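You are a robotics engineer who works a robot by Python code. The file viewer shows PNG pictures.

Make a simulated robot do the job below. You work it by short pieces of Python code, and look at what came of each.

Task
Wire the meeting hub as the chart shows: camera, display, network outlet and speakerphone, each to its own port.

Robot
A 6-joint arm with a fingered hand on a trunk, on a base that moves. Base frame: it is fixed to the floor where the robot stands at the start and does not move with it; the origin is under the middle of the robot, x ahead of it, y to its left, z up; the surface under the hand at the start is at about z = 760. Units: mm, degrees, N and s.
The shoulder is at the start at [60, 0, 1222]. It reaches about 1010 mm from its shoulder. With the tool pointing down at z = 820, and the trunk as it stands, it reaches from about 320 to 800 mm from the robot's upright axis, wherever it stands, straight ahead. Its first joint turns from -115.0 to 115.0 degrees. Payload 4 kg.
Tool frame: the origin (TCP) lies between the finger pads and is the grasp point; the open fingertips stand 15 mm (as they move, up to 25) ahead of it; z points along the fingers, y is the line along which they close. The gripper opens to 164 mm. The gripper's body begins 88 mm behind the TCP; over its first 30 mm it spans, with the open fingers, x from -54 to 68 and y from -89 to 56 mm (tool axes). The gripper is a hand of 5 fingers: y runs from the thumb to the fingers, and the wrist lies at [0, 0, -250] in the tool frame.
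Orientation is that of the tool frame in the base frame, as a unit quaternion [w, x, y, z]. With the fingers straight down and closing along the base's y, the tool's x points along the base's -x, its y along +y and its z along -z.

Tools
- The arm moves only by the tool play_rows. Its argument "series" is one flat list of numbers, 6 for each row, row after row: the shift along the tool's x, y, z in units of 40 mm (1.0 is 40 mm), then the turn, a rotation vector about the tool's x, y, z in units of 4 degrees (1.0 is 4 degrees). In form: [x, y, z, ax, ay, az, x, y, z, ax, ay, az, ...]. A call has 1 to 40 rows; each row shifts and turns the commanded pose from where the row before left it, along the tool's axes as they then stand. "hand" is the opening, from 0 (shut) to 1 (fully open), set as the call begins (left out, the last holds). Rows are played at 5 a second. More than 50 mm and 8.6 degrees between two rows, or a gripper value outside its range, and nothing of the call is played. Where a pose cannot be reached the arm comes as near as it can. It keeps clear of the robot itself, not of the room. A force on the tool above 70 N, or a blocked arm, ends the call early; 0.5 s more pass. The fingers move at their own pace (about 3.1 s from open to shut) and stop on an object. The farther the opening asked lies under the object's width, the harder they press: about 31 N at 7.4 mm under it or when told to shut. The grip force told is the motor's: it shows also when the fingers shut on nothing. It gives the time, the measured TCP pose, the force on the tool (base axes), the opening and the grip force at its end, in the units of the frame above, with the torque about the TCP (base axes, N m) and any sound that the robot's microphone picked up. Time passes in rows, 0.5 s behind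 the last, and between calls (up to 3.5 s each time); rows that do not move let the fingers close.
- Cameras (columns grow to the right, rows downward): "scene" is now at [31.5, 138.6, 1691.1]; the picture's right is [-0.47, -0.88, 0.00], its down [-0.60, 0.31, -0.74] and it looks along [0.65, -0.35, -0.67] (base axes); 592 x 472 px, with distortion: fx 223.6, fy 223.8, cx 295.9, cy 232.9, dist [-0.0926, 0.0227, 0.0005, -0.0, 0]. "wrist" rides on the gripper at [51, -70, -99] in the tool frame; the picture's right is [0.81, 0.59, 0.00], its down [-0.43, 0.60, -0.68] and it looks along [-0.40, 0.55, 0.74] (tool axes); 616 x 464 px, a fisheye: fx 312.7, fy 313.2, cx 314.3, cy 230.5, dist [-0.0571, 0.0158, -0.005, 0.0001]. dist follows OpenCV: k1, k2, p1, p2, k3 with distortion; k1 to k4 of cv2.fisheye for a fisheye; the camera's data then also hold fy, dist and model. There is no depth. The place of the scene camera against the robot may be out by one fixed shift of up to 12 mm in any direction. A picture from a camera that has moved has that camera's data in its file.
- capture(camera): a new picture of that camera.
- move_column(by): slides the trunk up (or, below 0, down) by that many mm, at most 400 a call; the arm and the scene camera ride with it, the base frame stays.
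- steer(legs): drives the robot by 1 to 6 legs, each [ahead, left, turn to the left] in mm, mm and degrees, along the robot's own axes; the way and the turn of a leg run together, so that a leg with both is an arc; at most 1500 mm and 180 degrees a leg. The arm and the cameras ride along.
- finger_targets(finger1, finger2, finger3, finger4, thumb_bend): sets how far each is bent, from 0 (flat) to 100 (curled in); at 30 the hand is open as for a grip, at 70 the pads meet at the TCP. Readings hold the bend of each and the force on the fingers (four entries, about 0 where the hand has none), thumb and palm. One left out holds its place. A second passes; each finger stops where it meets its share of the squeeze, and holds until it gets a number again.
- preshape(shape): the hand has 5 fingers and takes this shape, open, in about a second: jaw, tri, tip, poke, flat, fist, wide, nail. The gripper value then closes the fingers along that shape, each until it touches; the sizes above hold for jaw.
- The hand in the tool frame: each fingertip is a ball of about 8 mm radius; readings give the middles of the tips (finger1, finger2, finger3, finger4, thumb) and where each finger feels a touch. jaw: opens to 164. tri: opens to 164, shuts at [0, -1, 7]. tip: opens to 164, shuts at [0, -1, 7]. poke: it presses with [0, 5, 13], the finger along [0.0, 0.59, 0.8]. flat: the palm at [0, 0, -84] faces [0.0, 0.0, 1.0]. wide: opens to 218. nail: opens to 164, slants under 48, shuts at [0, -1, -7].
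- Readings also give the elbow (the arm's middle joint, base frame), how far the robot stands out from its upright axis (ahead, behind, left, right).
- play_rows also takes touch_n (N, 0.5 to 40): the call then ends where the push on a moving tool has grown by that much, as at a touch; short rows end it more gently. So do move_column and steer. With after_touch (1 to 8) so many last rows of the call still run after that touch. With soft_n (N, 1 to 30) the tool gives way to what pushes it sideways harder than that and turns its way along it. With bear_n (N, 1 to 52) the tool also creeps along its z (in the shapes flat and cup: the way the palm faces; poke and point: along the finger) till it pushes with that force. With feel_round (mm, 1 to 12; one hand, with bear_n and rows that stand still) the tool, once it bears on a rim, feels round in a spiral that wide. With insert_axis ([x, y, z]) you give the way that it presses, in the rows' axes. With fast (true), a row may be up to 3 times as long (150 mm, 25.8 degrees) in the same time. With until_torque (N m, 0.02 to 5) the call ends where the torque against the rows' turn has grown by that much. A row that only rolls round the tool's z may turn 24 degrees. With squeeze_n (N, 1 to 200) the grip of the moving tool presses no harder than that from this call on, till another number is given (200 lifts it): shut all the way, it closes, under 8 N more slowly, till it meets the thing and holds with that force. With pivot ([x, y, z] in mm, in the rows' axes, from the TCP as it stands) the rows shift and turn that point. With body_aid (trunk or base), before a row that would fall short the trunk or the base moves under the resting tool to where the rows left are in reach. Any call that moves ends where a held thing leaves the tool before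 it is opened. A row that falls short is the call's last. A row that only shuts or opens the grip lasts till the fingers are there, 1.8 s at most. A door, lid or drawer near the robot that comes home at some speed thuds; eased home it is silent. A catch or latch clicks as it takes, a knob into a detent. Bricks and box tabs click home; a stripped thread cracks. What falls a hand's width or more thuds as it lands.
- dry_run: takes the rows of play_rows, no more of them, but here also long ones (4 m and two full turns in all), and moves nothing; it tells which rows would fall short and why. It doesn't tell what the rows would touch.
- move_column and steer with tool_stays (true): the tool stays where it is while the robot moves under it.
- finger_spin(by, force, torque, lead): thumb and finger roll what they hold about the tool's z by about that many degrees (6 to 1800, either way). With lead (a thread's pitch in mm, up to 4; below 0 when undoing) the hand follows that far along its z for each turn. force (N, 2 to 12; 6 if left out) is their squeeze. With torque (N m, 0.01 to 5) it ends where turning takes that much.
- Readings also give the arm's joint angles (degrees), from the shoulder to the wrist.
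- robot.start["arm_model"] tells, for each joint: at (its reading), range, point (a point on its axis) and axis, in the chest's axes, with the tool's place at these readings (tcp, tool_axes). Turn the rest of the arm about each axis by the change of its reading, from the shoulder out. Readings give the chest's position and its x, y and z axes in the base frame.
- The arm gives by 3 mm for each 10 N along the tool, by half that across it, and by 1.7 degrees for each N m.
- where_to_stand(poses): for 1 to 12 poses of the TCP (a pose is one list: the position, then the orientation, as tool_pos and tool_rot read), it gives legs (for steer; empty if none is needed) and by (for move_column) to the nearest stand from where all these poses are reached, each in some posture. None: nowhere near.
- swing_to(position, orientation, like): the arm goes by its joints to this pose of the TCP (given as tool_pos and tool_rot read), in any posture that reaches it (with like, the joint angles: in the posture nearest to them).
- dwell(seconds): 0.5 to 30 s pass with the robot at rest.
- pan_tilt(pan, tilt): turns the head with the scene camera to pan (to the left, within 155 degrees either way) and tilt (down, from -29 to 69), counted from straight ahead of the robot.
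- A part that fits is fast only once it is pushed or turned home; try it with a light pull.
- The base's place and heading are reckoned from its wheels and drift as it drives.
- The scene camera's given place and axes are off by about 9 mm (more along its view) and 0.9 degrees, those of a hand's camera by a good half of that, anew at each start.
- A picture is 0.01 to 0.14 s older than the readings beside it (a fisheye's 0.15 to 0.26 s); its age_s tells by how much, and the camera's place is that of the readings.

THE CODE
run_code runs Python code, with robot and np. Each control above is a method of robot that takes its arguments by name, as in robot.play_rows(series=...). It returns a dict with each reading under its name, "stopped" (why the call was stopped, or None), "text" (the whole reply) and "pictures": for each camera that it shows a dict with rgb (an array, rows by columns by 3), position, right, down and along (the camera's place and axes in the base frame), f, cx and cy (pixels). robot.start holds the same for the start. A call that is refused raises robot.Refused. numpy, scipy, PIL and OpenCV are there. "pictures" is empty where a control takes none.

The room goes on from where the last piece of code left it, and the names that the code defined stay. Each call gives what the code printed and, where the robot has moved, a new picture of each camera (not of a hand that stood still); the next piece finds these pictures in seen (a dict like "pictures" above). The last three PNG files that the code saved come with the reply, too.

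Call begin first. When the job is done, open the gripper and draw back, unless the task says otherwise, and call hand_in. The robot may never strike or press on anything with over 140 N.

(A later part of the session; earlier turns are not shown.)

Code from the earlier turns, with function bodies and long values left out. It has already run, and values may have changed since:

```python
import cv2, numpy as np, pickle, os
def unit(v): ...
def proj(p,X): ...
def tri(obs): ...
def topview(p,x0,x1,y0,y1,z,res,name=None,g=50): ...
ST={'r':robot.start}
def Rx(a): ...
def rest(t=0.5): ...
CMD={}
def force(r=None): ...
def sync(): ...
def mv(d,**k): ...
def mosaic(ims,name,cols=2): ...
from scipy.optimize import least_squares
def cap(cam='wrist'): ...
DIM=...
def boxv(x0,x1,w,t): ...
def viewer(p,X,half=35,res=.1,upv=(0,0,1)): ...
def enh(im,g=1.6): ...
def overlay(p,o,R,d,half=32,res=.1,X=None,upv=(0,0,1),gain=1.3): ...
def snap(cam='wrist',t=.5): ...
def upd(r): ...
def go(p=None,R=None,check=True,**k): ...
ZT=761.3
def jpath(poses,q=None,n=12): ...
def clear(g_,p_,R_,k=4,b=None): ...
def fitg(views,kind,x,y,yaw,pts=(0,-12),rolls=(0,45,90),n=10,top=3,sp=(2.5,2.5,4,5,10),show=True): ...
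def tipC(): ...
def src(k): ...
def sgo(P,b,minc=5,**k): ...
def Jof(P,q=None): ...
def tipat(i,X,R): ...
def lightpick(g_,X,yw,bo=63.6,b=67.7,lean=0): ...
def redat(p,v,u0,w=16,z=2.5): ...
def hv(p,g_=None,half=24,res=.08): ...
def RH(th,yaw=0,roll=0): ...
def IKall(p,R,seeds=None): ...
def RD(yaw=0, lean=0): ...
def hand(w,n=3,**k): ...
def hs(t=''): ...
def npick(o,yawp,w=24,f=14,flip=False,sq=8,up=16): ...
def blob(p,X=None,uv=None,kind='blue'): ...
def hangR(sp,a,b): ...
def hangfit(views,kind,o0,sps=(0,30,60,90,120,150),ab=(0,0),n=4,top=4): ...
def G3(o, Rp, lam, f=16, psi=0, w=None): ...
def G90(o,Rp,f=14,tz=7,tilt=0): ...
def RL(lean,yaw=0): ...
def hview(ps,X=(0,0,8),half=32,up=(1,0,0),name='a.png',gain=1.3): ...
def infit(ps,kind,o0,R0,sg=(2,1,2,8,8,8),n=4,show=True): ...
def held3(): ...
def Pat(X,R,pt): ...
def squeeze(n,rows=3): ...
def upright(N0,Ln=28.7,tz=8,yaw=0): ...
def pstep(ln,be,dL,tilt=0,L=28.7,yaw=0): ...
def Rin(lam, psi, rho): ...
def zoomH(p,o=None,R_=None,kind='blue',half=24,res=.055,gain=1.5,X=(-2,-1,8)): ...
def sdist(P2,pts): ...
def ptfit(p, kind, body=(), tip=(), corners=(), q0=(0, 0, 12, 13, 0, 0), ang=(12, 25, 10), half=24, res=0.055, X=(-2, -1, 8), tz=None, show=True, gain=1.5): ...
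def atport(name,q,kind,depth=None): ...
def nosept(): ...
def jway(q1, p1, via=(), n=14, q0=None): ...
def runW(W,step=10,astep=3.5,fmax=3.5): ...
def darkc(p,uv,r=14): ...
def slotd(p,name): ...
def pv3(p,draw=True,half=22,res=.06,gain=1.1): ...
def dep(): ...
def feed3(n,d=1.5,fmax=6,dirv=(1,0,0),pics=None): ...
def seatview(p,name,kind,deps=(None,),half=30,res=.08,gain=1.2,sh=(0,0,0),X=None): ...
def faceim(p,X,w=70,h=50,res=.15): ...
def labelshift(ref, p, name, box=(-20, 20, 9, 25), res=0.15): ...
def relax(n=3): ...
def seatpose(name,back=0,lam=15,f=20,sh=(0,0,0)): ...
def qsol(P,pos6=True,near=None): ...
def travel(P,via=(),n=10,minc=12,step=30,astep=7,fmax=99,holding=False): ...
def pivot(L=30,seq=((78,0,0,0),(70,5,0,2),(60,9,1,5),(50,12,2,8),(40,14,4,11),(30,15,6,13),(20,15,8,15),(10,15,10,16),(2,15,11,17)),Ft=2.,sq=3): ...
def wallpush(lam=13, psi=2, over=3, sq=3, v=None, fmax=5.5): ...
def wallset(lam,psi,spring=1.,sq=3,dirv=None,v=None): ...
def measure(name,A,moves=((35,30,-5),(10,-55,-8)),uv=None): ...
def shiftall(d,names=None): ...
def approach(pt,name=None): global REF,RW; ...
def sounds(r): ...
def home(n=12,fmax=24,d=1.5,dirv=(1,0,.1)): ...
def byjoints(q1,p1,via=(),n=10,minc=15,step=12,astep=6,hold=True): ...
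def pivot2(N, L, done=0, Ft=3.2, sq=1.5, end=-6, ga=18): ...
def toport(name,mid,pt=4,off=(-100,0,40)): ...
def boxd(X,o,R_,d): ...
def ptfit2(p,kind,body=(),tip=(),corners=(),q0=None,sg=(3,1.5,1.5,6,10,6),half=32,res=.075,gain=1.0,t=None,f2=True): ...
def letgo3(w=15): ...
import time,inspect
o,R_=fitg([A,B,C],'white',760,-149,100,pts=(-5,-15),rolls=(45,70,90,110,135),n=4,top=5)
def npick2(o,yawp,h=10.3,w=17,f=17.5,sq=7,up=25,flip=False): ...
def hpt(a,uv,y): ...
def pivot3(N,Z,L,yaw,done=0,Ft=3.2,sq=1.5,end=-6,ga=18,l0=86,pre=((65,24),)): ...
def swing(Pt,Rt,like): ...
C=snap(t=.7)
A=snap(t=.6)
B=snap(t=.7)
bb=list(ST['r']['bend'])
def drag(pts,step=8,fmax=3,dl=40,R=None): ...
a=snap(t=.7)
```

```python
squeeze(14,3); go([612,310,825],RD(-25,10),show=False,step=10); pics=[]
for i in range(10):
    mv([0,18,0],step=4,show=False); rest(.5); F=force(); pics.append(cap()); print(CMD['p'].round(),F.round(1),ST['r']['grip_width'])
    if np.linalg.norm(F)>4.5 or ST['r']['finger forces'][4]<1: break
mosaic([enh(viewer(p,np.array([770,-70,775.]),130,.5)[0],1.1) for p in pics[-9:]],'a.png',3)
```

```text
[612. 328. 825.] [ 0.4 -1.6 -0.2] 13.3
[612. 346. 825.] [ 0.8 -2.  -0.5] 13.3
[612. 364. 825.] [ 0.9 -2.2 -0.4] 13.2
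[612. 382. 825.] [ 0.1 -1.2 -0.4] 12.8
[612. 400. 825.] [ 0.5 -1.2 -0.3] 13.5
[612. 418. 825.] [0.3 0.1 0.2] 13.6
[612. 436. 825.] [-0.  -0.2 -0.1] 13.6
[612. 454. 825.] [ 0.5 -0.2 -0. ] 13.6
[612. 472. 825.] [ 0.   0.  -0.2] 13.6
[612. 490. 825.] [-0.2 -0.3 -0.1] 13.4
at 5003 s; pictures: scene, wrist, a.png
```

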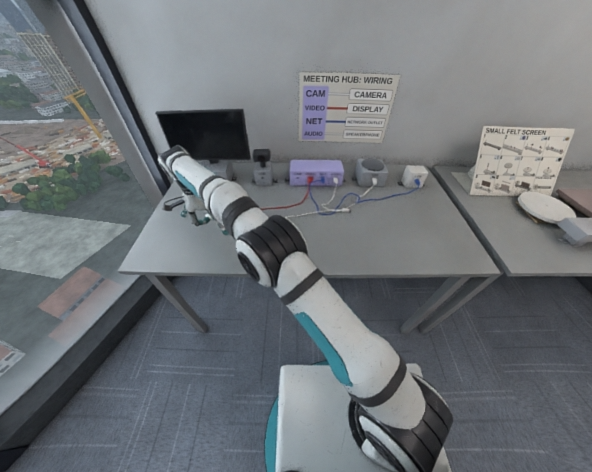

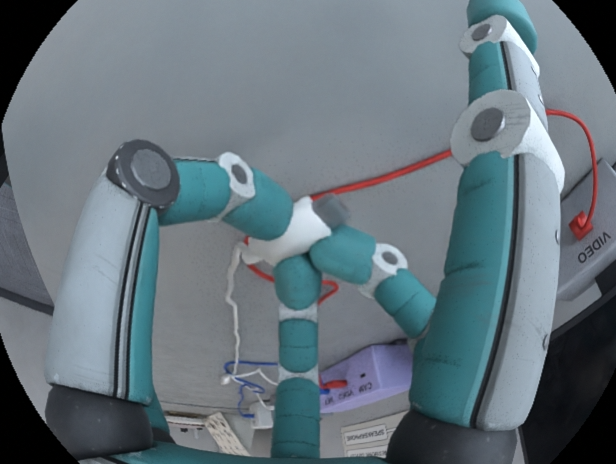

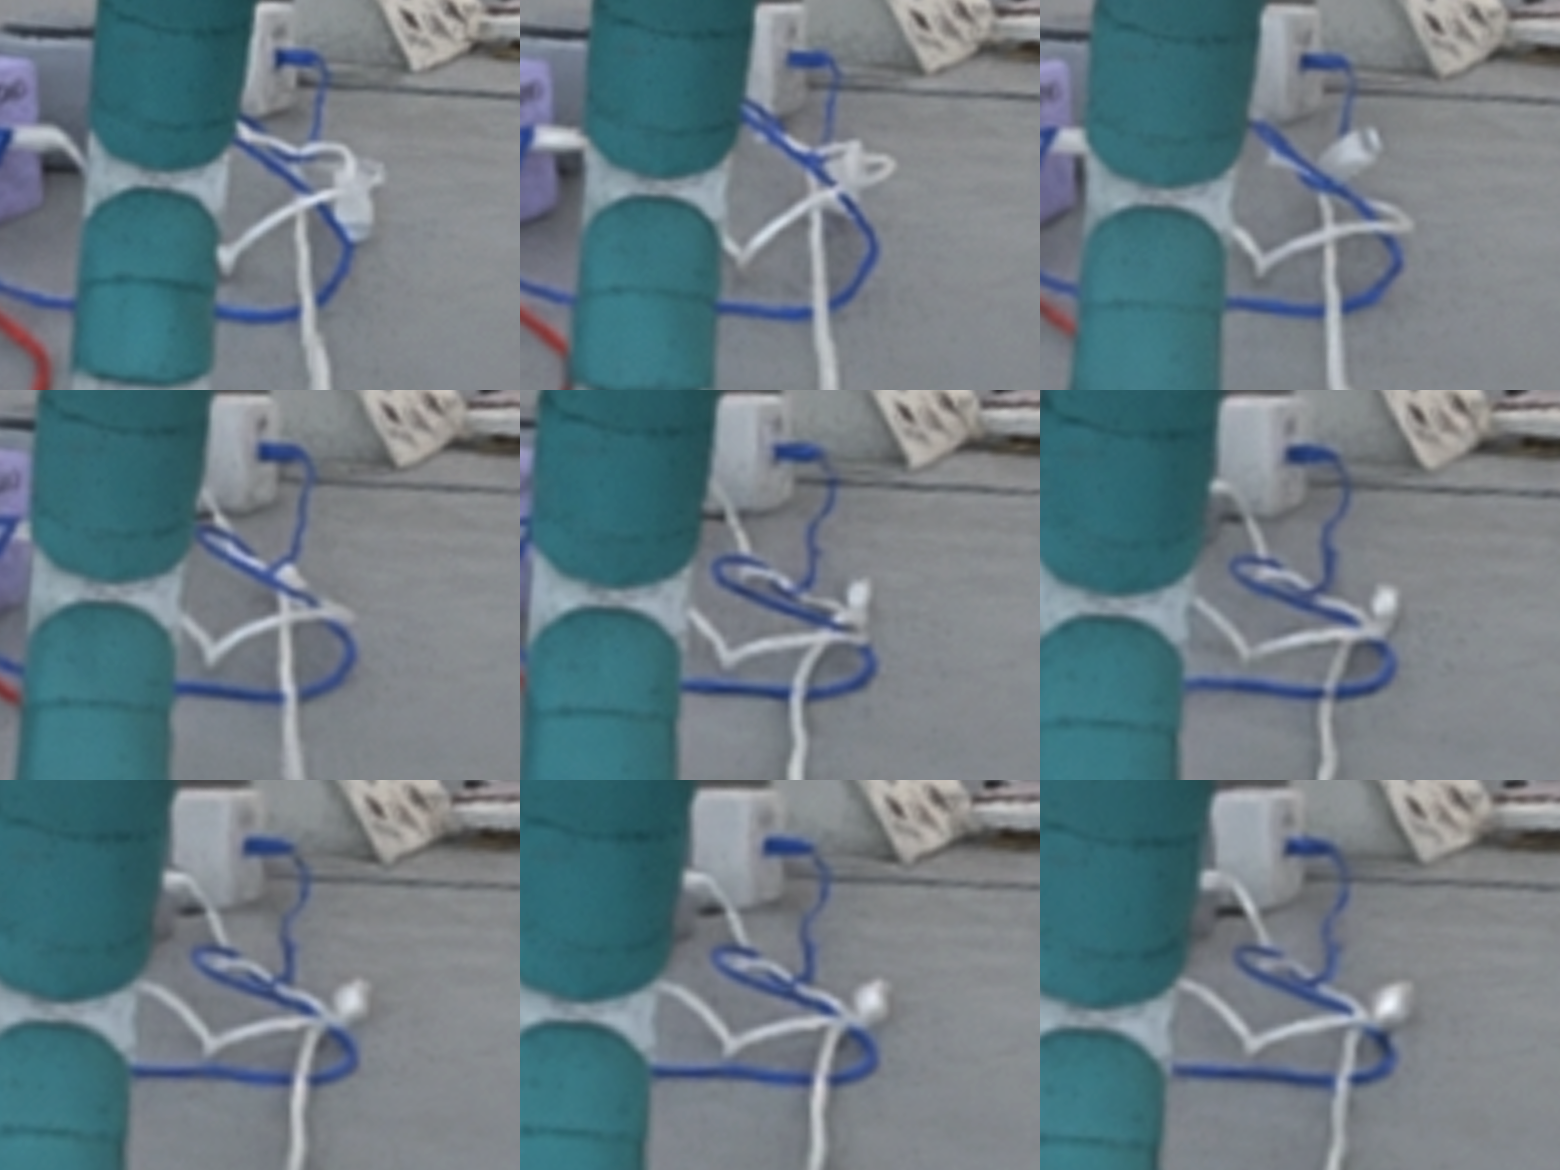

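```python
R1=Rx(35)@RD(-20,10); P1=(np.array([580,510,850.]),R1); jpath([P1,(np.array([540,640,850.]),R1)]); sgo(P1,bb,step=8,astep=5)
print(drag([(540,640,850)],step=6,dl=22,fmax=4)); S=robot.capture(camera='scene')['pictures']['scene']
mosaic([enh(viewer(S,np.array([720,30,770.]),260,.6)[0],1.1)],'a.png',1)
```

```text
[-40.  38.   0.  72.  25.  44.  49.]  J7 49.0 70.0 min|J6| 44.0 J4max 72.0
[-50.  52.   0.  49.  16.  49.  66.]  J7 50.0 66.0 min|J6| 44.0 J4max 71.0
clr (29.6, 'desk', 'f4.tip')
[574. 529. 850.] [ 0.7 -0.3  0.3] 13.4 16.1
[569. 547. 850.] [ 0.8 -0.6 -0.9] 13.5 16.0
[563. 566. 850.] [ 0.1 -0.5 -1. ] 13.5 16.1
[557. 584. 850.] [ 0.8 -0.6 -1.1] 13.5 16.0
[551. 603. 850.] [-0.4 -0.7 -0.6] 13.7 15.0
[546. 621. 850.] [ 0.2 -0.7 -0.1] 13.8 15.1
[540. 640. 850.] [-1.  -0.1  0.1] 13.8 15.1
True
at 5014 s; pictures: scene, wrist, a.png
```

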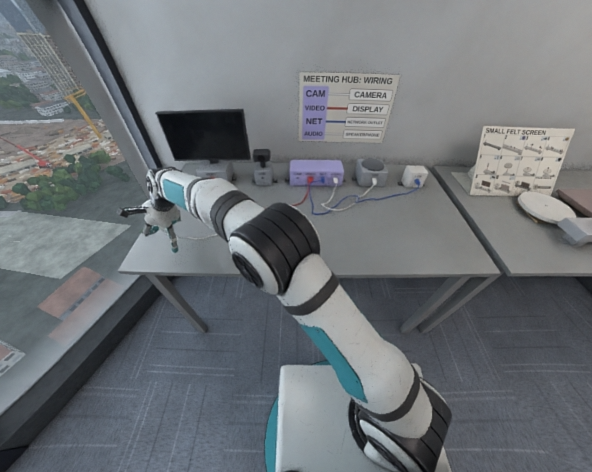

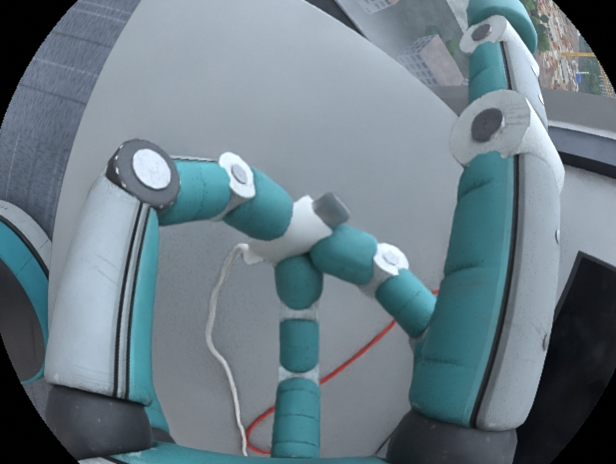

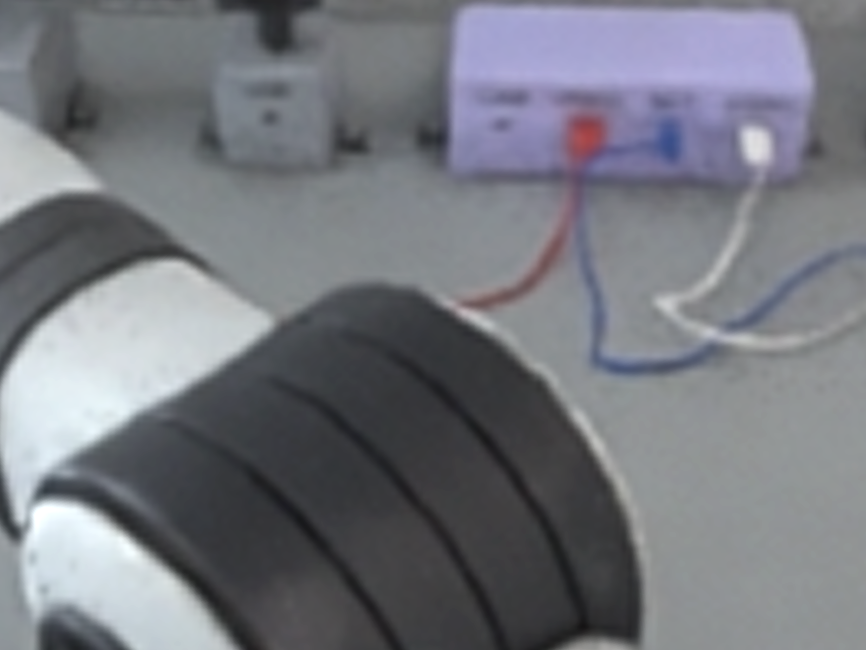

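```python
go([560,480,850],Rx(10)@RD(-10,5),show=False,step=20,astep=6); go([520,330,850],RD(-20,0),show=False,step=20,astep=6); a=snap(t=.6)
topview(a,400,850,0,620,ZT+4,.6,'a.png',g=100)
ks=[k for k in range(380,492) if 'G90(' in src(k)]; print(ks)
k=ks[0]
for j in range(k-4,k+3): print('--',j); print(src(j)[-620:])
```

```text
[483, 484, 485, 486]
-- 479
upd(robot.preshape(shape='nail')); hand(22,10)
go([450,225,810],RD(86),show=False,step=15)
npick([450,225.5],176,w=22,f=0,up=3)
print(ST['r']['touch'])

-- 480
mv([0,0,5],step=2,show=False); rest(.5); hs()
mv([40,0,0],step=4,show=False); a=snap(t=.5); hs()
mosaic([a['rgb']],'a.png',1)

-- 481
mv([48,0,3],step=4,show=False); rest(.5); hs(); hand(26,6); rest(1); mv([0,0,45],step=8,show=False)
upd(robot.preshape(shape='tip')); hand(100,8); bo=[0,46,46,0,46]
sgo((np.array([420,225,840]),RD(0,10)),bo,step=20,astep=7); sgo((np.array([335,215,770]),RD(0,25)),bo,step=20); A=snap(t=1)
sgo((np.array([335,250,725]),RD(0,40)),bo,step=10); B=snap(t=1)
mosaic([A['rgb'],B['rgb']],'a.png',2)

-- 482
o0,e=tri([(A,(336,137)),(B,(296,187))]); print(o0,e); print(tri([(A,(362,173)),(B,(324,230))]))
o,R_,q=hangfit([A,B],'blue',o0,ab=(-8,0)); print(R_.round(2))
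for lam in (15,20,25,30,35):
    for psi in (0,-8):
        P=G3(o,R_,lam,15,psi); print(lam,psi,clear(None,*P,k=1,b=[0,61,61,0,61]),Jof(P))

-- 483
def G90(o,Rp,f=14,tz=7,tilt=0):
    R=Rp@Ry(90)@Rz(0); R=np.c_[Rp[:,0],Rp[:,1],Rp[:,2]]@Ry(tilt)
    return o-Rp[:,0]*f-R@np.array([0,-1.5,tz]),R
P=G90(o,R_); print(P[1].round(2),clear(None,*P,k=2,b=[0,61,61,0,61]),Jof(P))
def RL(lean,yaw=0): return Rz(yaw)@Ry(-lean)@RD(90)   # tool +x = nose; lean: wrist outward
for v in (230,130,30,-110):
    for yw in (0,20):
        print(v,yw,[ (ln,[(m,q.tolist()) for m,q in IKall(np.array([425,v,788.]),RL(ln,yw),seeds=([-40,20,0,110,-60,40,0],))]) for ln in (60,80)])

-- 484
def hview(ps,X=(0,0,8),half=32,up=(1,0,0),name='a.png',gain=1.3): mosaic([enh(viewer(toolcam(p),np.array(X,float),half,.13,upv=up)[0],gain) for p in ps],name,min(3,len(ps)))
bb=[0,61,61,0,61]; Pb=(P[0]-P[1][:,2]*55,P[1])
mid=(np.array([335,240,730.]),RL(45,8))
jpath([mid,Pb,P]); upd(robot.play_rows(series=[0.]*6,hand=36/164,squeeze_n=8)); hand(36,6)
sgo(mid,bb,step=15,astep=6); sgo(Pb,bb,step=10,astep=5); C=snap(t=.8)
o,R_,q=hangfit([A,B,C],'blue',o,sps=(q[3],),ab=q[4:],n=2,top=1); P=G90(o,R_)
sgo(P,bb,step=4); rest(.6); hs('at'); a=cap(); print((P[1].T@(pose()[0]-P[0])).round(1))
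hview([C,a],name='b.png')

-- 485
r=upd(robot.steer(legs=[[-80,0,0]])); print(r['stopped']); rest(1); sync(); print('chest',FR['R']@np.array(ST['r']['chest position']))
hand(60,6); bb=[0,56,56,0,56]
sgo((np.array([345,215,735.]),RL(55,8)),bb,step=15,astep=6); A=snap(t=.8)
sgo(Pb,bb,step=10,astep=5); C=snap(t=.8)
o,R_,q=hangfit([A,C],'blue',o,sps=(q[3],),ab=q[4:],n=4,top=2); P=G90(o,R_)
at 5019 s; pictures: scene, wrist, a.png
```

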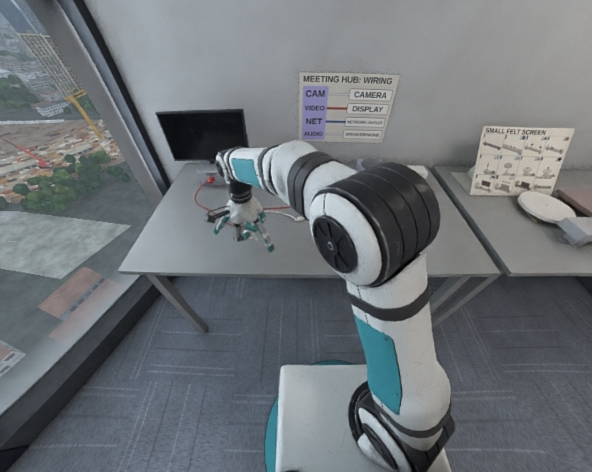

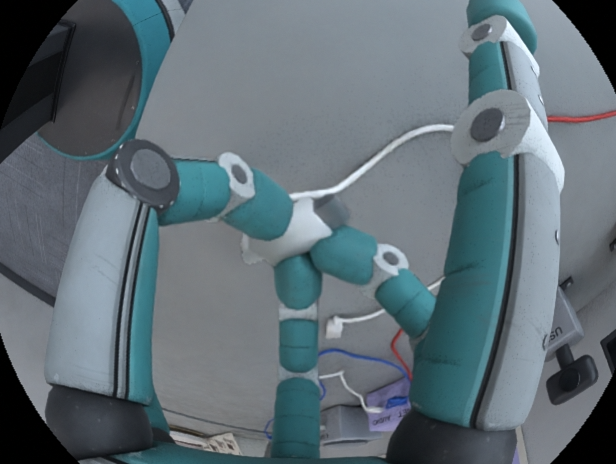

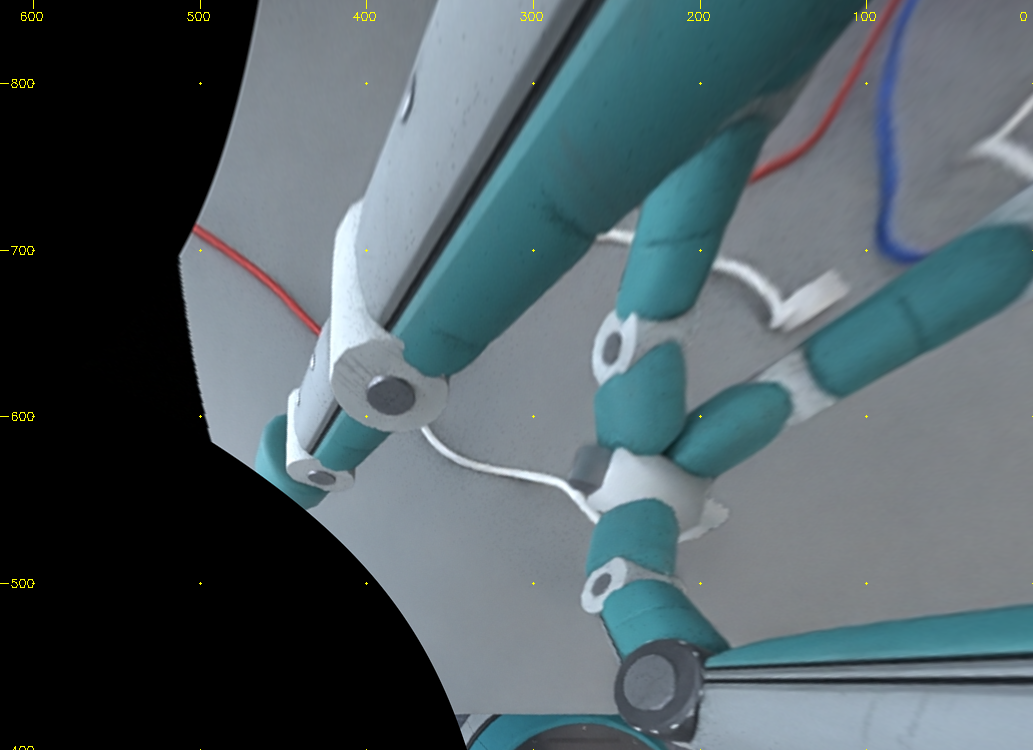

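```python
print(ST['r']['chest position'],ST['r']['trunk travel left (down, up)']); r=upd(robot.move_column(by=-50,tool_stays=True)); rest(.5); sync()
for v in (320,380,430):
    print(v,[(yw,[(m,q.tolist()) for m,q in IKall(*Pat([411,v,716],RL(85,yw),[0,0,7]),seeds=([-60,30,0,110,-100,60,20],))]) for yw in (0,20,40)],'back',[(m) for m,q in IKall(*Pat([365,v,716],RL(85,10),[0,0,7]),seeds=([-60,30,0,110,-100,60,20],))])
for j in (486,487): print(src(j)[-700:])
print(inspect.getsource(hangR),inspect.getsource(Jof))
```

```text
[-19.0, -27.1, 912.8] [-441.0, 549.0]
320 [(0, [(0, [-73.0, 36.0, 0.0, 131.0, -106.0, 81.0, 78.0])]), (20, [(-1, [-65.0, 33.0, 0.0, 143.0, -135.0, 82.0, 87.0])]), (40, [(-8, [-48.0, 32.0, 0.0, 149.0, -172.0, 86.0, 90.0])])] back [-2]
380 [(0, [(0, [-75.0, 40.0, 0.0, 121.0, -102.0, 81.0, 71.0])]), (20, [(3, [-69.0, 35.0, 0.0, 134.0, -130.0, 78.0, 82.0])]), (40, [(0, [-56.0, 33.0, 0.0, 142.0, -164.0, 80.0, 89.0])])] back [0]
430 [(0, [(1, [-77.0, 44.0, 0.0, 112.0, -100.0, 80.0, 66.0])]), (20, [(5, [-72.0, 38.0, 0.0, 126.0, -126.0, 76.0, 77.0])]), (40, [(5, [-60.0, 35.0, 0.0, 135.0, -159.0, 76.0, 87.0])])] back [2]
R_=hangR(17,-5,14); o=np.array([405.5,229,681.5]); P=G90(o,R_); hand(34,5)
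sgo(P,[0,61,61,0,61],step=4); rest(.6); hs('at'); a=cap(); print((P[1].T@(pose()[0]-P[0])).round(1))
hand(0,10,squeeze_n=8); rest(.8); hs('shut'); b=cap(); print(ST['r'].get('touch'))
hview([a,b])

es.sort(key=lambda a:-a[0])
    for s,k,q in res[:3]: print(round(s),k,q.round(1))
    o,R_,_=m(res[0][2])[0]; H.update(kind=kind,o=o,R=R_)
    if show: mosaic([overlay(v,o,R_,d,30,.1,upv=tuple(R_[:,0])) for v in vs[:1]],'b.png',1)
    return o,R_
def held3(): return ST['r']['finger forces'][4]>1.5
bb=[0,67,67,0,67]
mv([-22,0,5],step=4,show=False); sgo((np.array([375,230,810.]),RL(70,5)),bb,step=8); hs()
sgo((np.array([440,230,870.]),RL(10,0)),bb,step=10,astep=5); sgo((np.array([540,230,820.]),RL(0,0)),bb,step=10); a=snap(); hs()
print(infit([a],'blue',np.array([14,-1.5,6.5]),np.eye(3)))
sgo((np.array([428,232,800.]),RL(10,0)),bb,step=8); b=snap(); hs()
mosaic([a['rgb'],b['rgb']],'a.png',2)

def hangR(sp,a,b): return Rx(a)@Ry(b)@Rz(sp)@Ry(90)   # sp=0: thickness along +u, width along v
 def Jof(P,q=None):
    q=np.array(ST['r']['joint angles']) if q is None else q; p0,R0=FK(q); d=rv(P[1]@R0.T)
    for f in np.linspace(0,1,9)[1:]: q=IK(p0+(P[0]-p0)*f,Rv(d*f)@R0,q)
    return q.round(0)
at 5021 s; pictures: scene, wrist
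```

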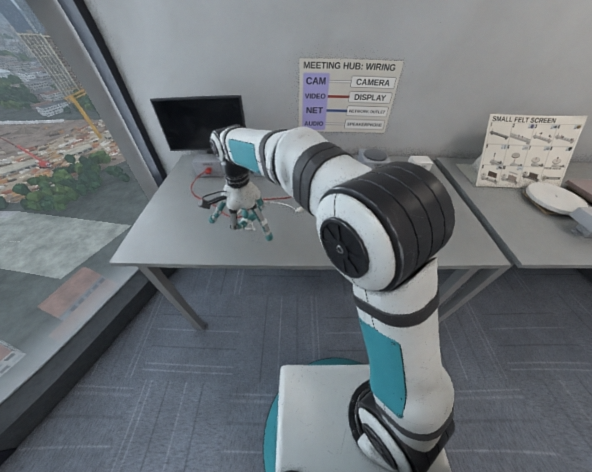

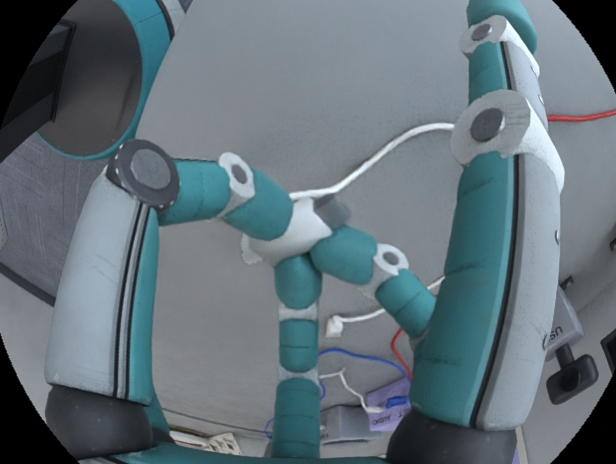

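```python
bb=list(ST['r']['bend']); sgo((np.array([470,350,800.]),RD(0,0)),bb,step=12); sgo((np.array([420,350,780.]),RD(0,6)),bb,step=8); sgo((np.array([388,350,763.]),RD(0,10)),bb,step=5,minc=1); a=snap(t=.5); hs()
squeeze(3,3); hand(26,6); rest(1); b=cap(); mv([-8,0,45],step=8,show=False)
upd(robot.preshape(shape='tip')); hand(70,8); bo=[0,53,53,0,53]
sgo((np.array([345,325,770]),RD(20,25)),bo,step=20); A=snap(t=1)
sgo((np.array([350,330,738]),RL(50,8)),bo,step=15,astep=6); B=snap(t=.8)
mosaic([a['rgb'],b['rgb'],A['rgb'],B['rgb']],'a.png',2)
```

```text
clr (23.7, 'desk', 'f5.tip')
clr (6.9, 'desk', 'f2.tip')
clr (2.8, 'desk', 'f2.tip')
 w 12.6 gF 14.3 ff [0.0, 5.1, 9.7, 0.0, 15.2, 0.0] F [-0.5 -0.  -0.1] p [387.2 349.6 763.7] tips [[8.5, 12.6, -7.2], [-7.5, 12.7, -8.2], [0.0, -14.6, -8.3]] None
clr (26.9, 'desk', 'f3.tip')
clr (27.1, 'desk', 'f3.tip')
at 5045 s; pictures: scene, wrist, a.png
```

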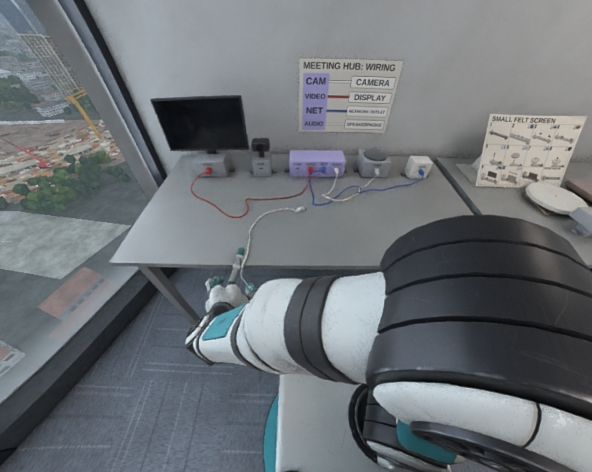

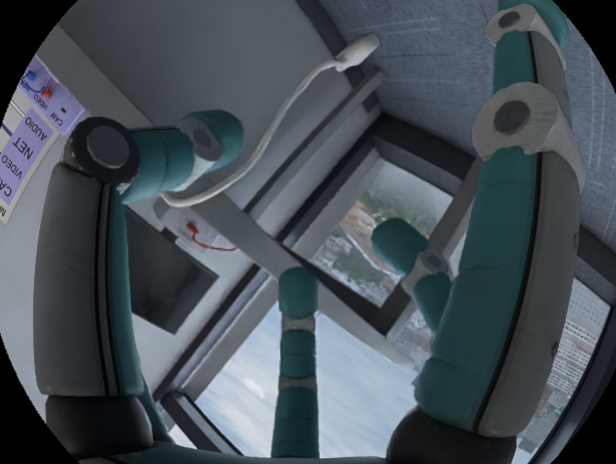

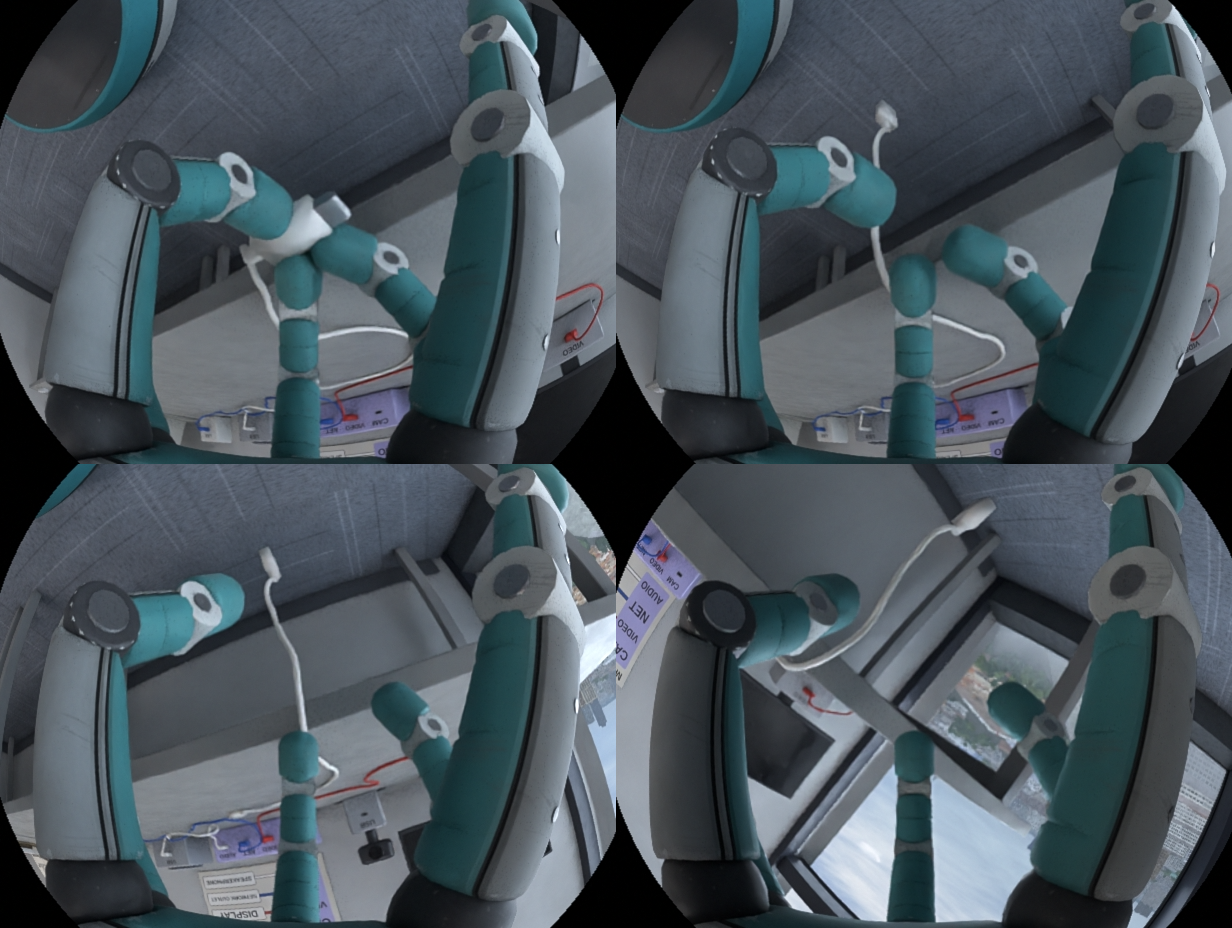

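```python
Xn,e=tri([(A,(265,86)),(B,(375,41))]); Xt,e2=tri([(A,(273,115)),(B,(338,64))]); print(Xn.round(1),e,Xt.round(1),e2)
Xc=(Xn+Xt)/2; r=upd(robot.move_column(by=float(np.clip(Xc[2]-735,-200,0)),tool_stays=True)); rest(.5); sync()
P1=(Xc+[-45,0,40],RD(35,30)); P2=(Xc+[-45,-5,20],RL(62,5)); jpath([P1,P2])
sgo(P1,bo,step=15,astep=6); A=snap(t=1); sgo(P2,bo,step=15,astep=6); B=snap(t=.8)
o,R_,q=hangfit([A,B],'white',Xc+unit(Xn-Xt)*12,n=2); print(R_.round(2)); mosaic([enh(viewer(p,Xc,30,.11)[0],1.3) for p in (A,B)],'b.png',2)
```

```text
[401.4 320.9 601.1] [[-0.0, -0.1], [-0.2, 0.0]] [409.8 319.9 633.4] [[-0.0, 0.2], [0.2, -0.0]]
[-53.  -4.   0. 133. -23.  24.  37.]  J7 19.0 37.0 min|J6| 24.0 J4max 133.0
[-74.  11.   0. 139. -93.  55.  55.]  J7 42.0 56.0 min|J6| 25.0 J4max 139.0
clr (-11.3, 'desk', 'f4.tip')
Traceback (most recent call last):
  File "code600", line 4, in <module>
    sgo(P1,bo,step=15,astep=6); A=snap(t=1); sgo(P2,bo,step=15,astep=6); B=snap(t=.8)
    ~~~^^^^^^^^^^^^^^^^^^^^^^^
  File "code399", line 5, in sgo
    c=pathclear(P,b); print('clr',c); assert c[0]>minc,c
                                             ^^^^^^^^^
AssertionError: (-11.3, 'desk', 'f4.tip')
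at 5048 s; pictures: scene, wrist
```

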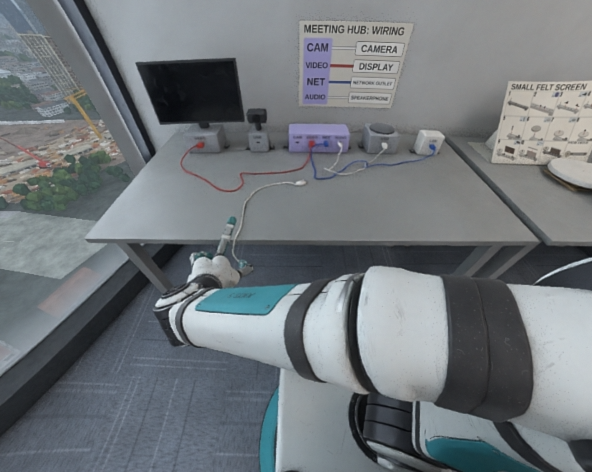

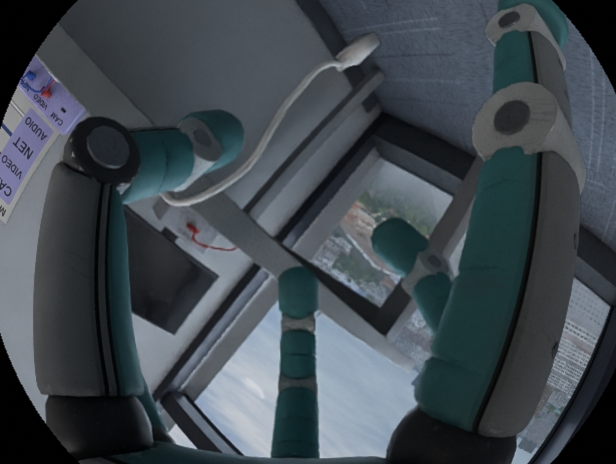

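```python
W0=(np.array([335,335,725.]),RD(35,25)); P1=(Xc+[-48,5,35],RD(35,35)); P2=(Xc+[-42,0,12],RL(66,0)); jpath([W0,P1,P2])
sgo(W0,bo,step=15,astep=6); sgo(P1,bo,step=15,astep=6); A=snap(t=1); sgo(P2,bo,step=15,astep=6); B=snap(t=.8)
o,R_,q=hangfit([A,B],'white',Xc+unit(Xn-Xt)*10,ab=(0,12),n=2); print(R_.round(2)); mosaic([enh(viewer(p,Xc,30,.11)[0],1.3) for p in (A,B)],'b.png',2)
```

```text
[-56.  -8.   0. 125. -14.  40.  30.]  J7 17.0 30.0 min|J6| 40.0 J4max 130.0
[-55.  -4.   0. 136. -38.  18.  54.]  J7 31.0 54.0 min|J6| 18.0 J4max 136.0
[-76.  17.   0. 135. -91.  62.  59.]  J7 59.0 65.0 min|J6| 22.0 J4max 136.0
clr (8.9, 'desk', 'f4.tip')
clr (13.2, 'desk', 'f3.1')
clr (6.6, 'desk', 'f4.tip')
650 29 [401.4 317.2 606.1  21.   -4.4  -9.7]
490 23 [401.7 317.  606.2  15.6  -4.2  -6.5]
428 17 [405.5 320.8 605.8 107.1   0.2  -7.3]
307 20 [396.6 316.3 611.8 -62.4  -6.2  14.7]
[[ 0.17 -0.35  0.92]
 [-0.08  0.93  0.37]
 [-0.98 -0.13  0.13]]
at 5057 s; pictures: scene, wrist, a.png, b.png
```

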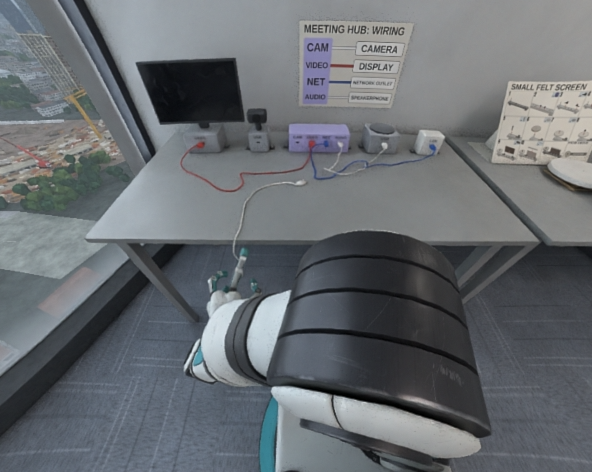

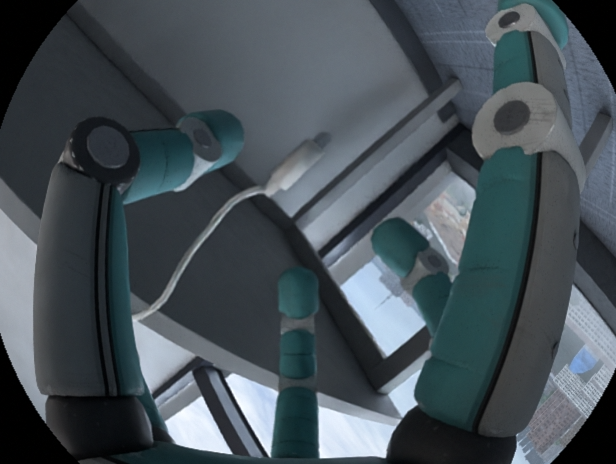

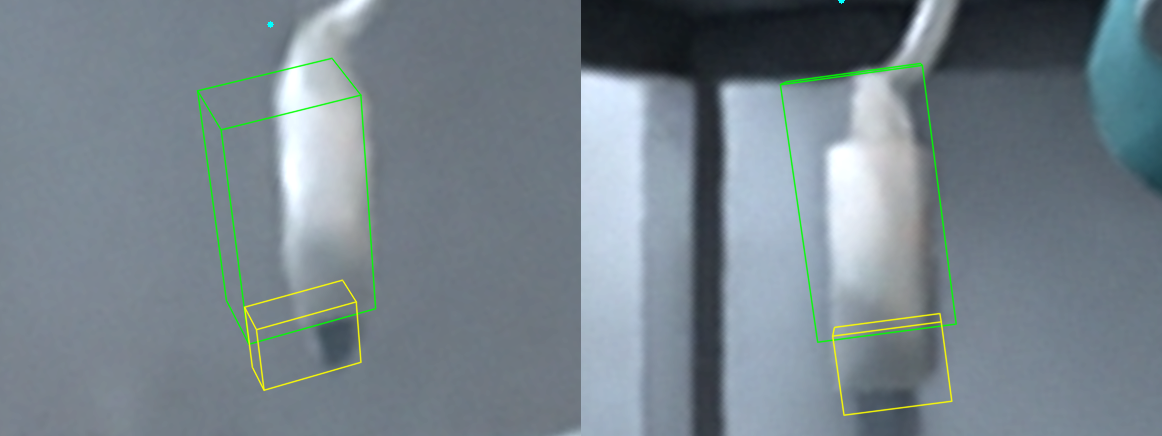

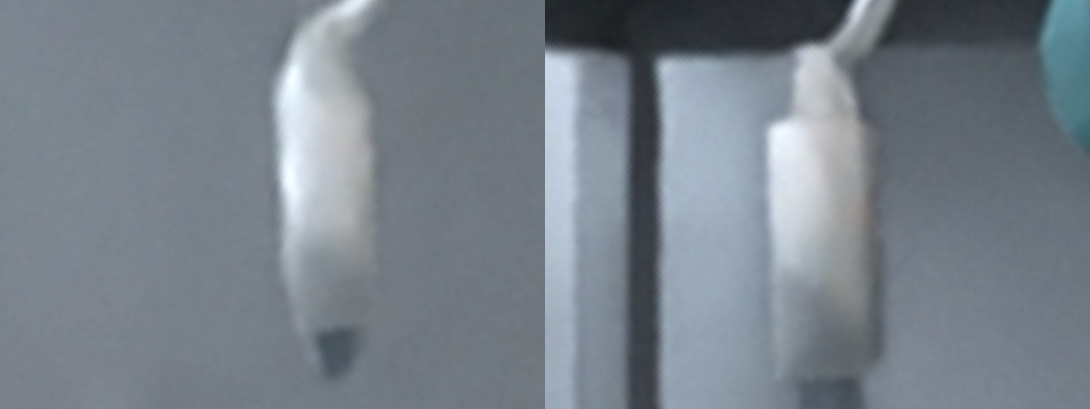

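```python
def hangpts(views,outl,tips,Xc,q0,half=30,res=.11):
    d=DIM['white']; fws=[viewer(p,Xc,half,res)[1] for p in views]
    def rs(q):
        R_=hangR(*q[3:]); r=[]
        for fw,b,t in zip(fws,outl,tips):
            r+=list(sdist(fw(q[:3]+boxv(-d['L'],0,d['W']-.6,d['T']-.4)@R_.T),np.array(b,float))*res/.4)
            r+=list(sdist(fw(q[:3]+boxv(0,d['tl']-.5,d['tw']-.8,d['tt']-.5)@R_.T),np.array(t,float))*res/.6)
        return np.r_[r,q[4]/15,q[5]/15]
    S=sorted([least_squares(rs,[*q0,sp,0,0]) for sp in (0,45,90,135)],key=lambda s:s.cost)
    for s in S: print(round(s.cost,1),s.x.round(1))
    q=S[0].x; o,R_=q[:3],hangR(*q[3:]); mosaic([overlay(v,o,R_,d,32,.11,gain=1.3) for v in views],'a.png',len(views)); return o,R_
for p in (A,B): d_=Xc-p['position']; print(np.degrees(np.arctan2(d_[1],d_[0])).round(),d_.round())
o,R_=hangpts([A,B],[[(276,100),(281,200),(284,265),(372,110),(373,200),(373,280),(335,329)],[(224,130),(228,250),(231,370),(331,130),(335,250),(337,350),(290,380),(235,122),(322,123)]],[[(337,378),(316,345),(360,345)],[(256,400),(318,400)]],Xc,Xc+[0,0,-17])
```

```text
4.0 [162.  10. -74.]
23.0 [147.  61.  -1.]
85.7 [399.1 315.8 602.1  97.    3.4 -12.2]
415.8 [408.1 320.  598.5 127.2  -2.   -1.3]
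435.5 [412.2 321.5 598.2  20.2   0.4  -3.3]
458.0 [409.6 321.  598.2   0.2   1.9  -1.9]
at 5057 s; pictures: a.png
```

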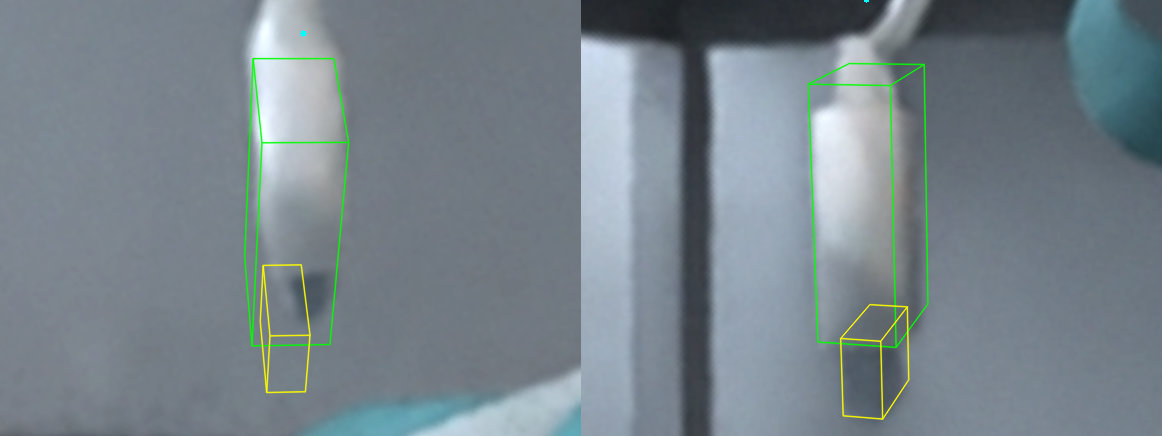

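```python
def vray(p,X,half,res,uv):
    fw=viewer(p,X,half,res)[1]; s=least_squares(lambda w:fw((X+[0,w[0],w[1]])[None])[0]-uv,[0,0.]); return proj(p,(X+[0,*s.x])[None])[0]
for ua,ub in (((323,85),(277,122)),((332,305),(284,380)),((322,25),(272,50))):
    print(tri([(A,vray(A,Xc,30,.11,np.array(ua))),(B,vray(B,Xc,30,.11,np.array(ub)))]))
hand(50,5); P3=Pat([392,318,622],RL(72,10),[0,0,7]); jpath([P3]); sgo(P3,[0,58,58,0,58],step=5,minc=2); C=snap(t=.8)
Xc2=np.array([410,320,610.]); mosaic([enh(viewer(p,Xc2,32,.1)[0],1.3) for p in (A,B,C)],'b.png',3)
```

```text
(array([406.56, 317.51, 628.48]), [[2.9, -5.3], [-6.6, -0.8]])
(array([407.35, 316.46, 600.57]), [[2.9, -6.2], [-7.9, -1.0]])
(array([404.66, 317.5 , 636.05]), [[2.8, -5.0], [-6.1, -0.7]])
[ -71.   19.    0.  141. -111.   63.   70.]  J7 60.0 70.0 min|J6| 62.0 J4max 141.0
clr (-4.3, 'desk', 'f4.tip')
Traceback (most recent call last):
  File "code603", line 5, in <module>
    hand(50,5); P3=Pat([392,318,622],RL(72,10),[0,0,7]); jpath([P3]); sgo(P3,[0,58,58,0,58],step=5,minc=2); C=snap(t=.8)
                                                                      ~~~^^^^^^^^^^^^^^^^^^^^^^^^^^^^^^^^^
  File "code399", line 5, in sgo
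    c=pathclear(P,b); print('clr',c); assert c[0]>minc,c
                                             ^^^^^^^^^
AssertionError: (-4.3, 'desk', 'f4.tip')
at 5059 s; pictures: scene, wrist
```

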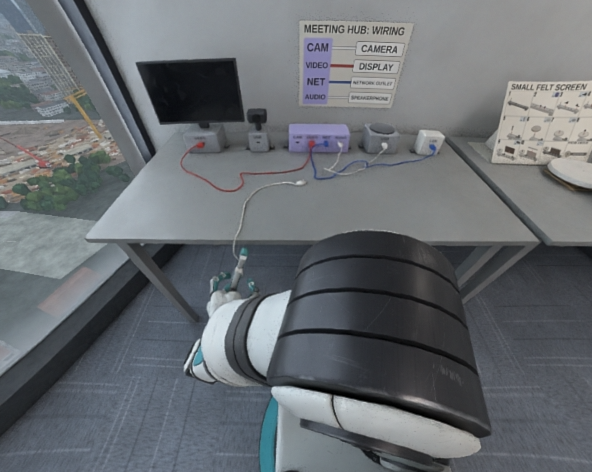

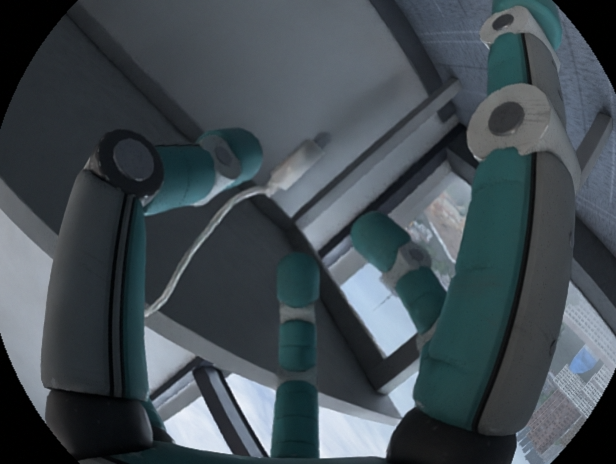

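```python
for ln in (30,40,50,60,80,86,92):
    P=Pat([410,318,617],RL(ln,10),[0,-1.5,7]); print(ln,clear(None,*P,k=1,b=[0,61,61,0,61]),clear(None,*P,k=1,b=[22,68,68,22,68]),Jof(P))
A=snap(t=.5); P3=Pat([380,325,612],RL(84,0),[0,0,7]); jpath([P3]); sgo(P3,[0,58,58,0,58],step=6,minc=2); C=snap(t=.8)
Xc2=np.array([410,320,610.]); mosaic([enh(viewer(p,Xc2,32,.1)[0],1.3) for p in (A,C)],'b.png',2)
```

```text
30 [(-1.0, 'desk', 'f4.0')] [(2.8, 'desk', 'f4.0')] [-54.   8.   0. 125. -42.  31. -12.]
40 [(-2.1, 'desk', 'f4.1')] [(6.2, 'desk', 'f4.0')] [-58.   7.   0. 131. -68.  31.  16.]
50 [(-4.0, 'desk', 'f4.1')] [(7.2, 'desk', 'f4.1')] [-62.   9.   0. 135. -91.  37.  40.]
60 [(-3.3, 'desk', 'f4.2')] [(10.9, 'desk', 'f4.1')] [ -65.   13.    0.  138. -105.   47.   57.]
80 [(-4.4, 'desk', 'f4.tip')] [(14.4, 'desk', 'f4.2')] [ -70.   26.    0.  139. -117.   73.   77.]
86 [(5.5, 'desk', 'f4.tip')] [(14.4, 'desk', 'f4.tip')] [ -70.   31.    0.  138. -119.   81.   81.]
92 [(17.1, 'desk', 'f4.tip')] [(17.5, 'desk', 'f4.tip')] [ -70.   37.    0.  137. -120.   89.   84.]
[ -78.   33.    0.  132. -100.   81.   75.]  J7 61.0 75.0 min|J6| 64.0 J4max 135.0
clr (15.8, 'desk', 'f4.tip')
at 5062 s; pictures: scene, wrist, b.png
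```

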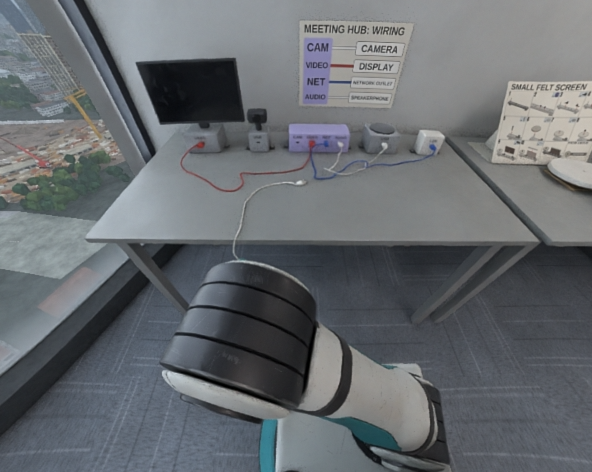

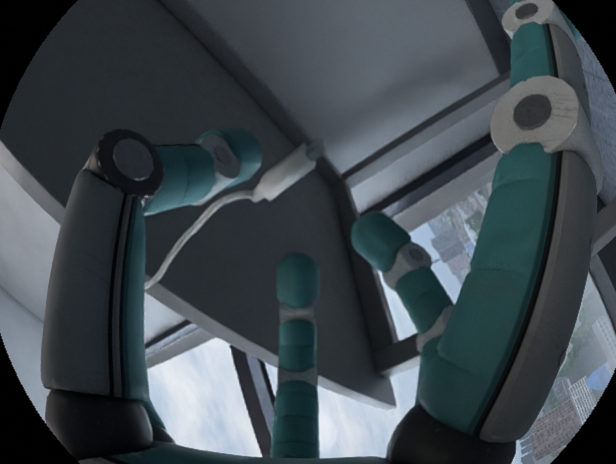

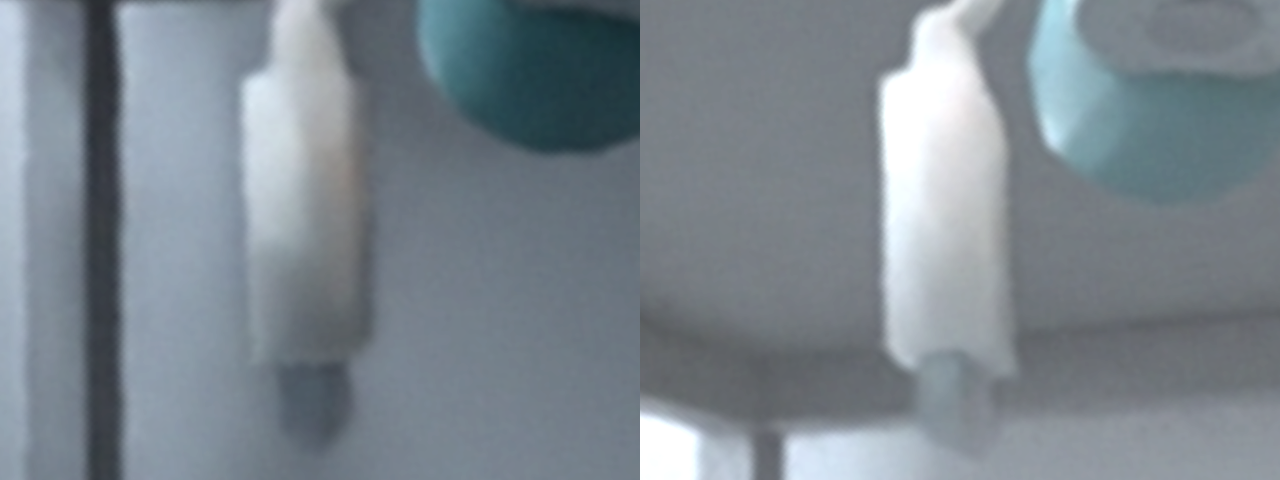

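```python
o,R_=hangpts([A,C],[[(244,85),(247,220),(252,355),(372,100),(374,220),(374,340),(320,362),(255,75)],[(240,85),(243,220),(247,345),(367,160),(372,280),(378,370),(255,72),(262,367)]],[[(280,400),(353,400),(315,450)],[(277,400),(360,400),(335,458)]],Xc2,[410,320,598],half=32,res=.1); print(R_.round(2))
th=R_[:,2]*np.sign(R_[1,2]); yw=np.degrees(np.arctan2(-th[0],th[1])); G=o-R_[:,0]*17.5; print('yaw',yw,G.round(1))
r=upd(robot.move_column(by=-30,tool_stays=True)); rest(.5); sync()
P=Pat(G,RL(85,np.clip(yw,0,25)),[0,-1.5,7]); print(clear(None,*P,k=1,b=[0,61,61,0,61]),Jof(P))
```

```text
6.1 [411.4 321.1 598.1  92.1  -2.    0.3]
26.0 [412.4 322.1 598.4 133.4   4.  -13.4]
64.3 [415.1 322.8 598.9  21.3   6.5 -21.2]
65.6 [416.  322.7 599.4  26.5   4.7 -24. ]
[[-0.   -1.   -0.04]
 [-0.03 -0.04  1.  ]
 [-1.    0.01 -0.03]]
yaw 2.054201092560128 [411.4 321.7 615.6]
[(7.4, 'desk', 'f4.tip')] [ -72.   28.    0.  134. -107.   79.   73.]
at 5064 s; pictures: scene, wrist, a.png
```

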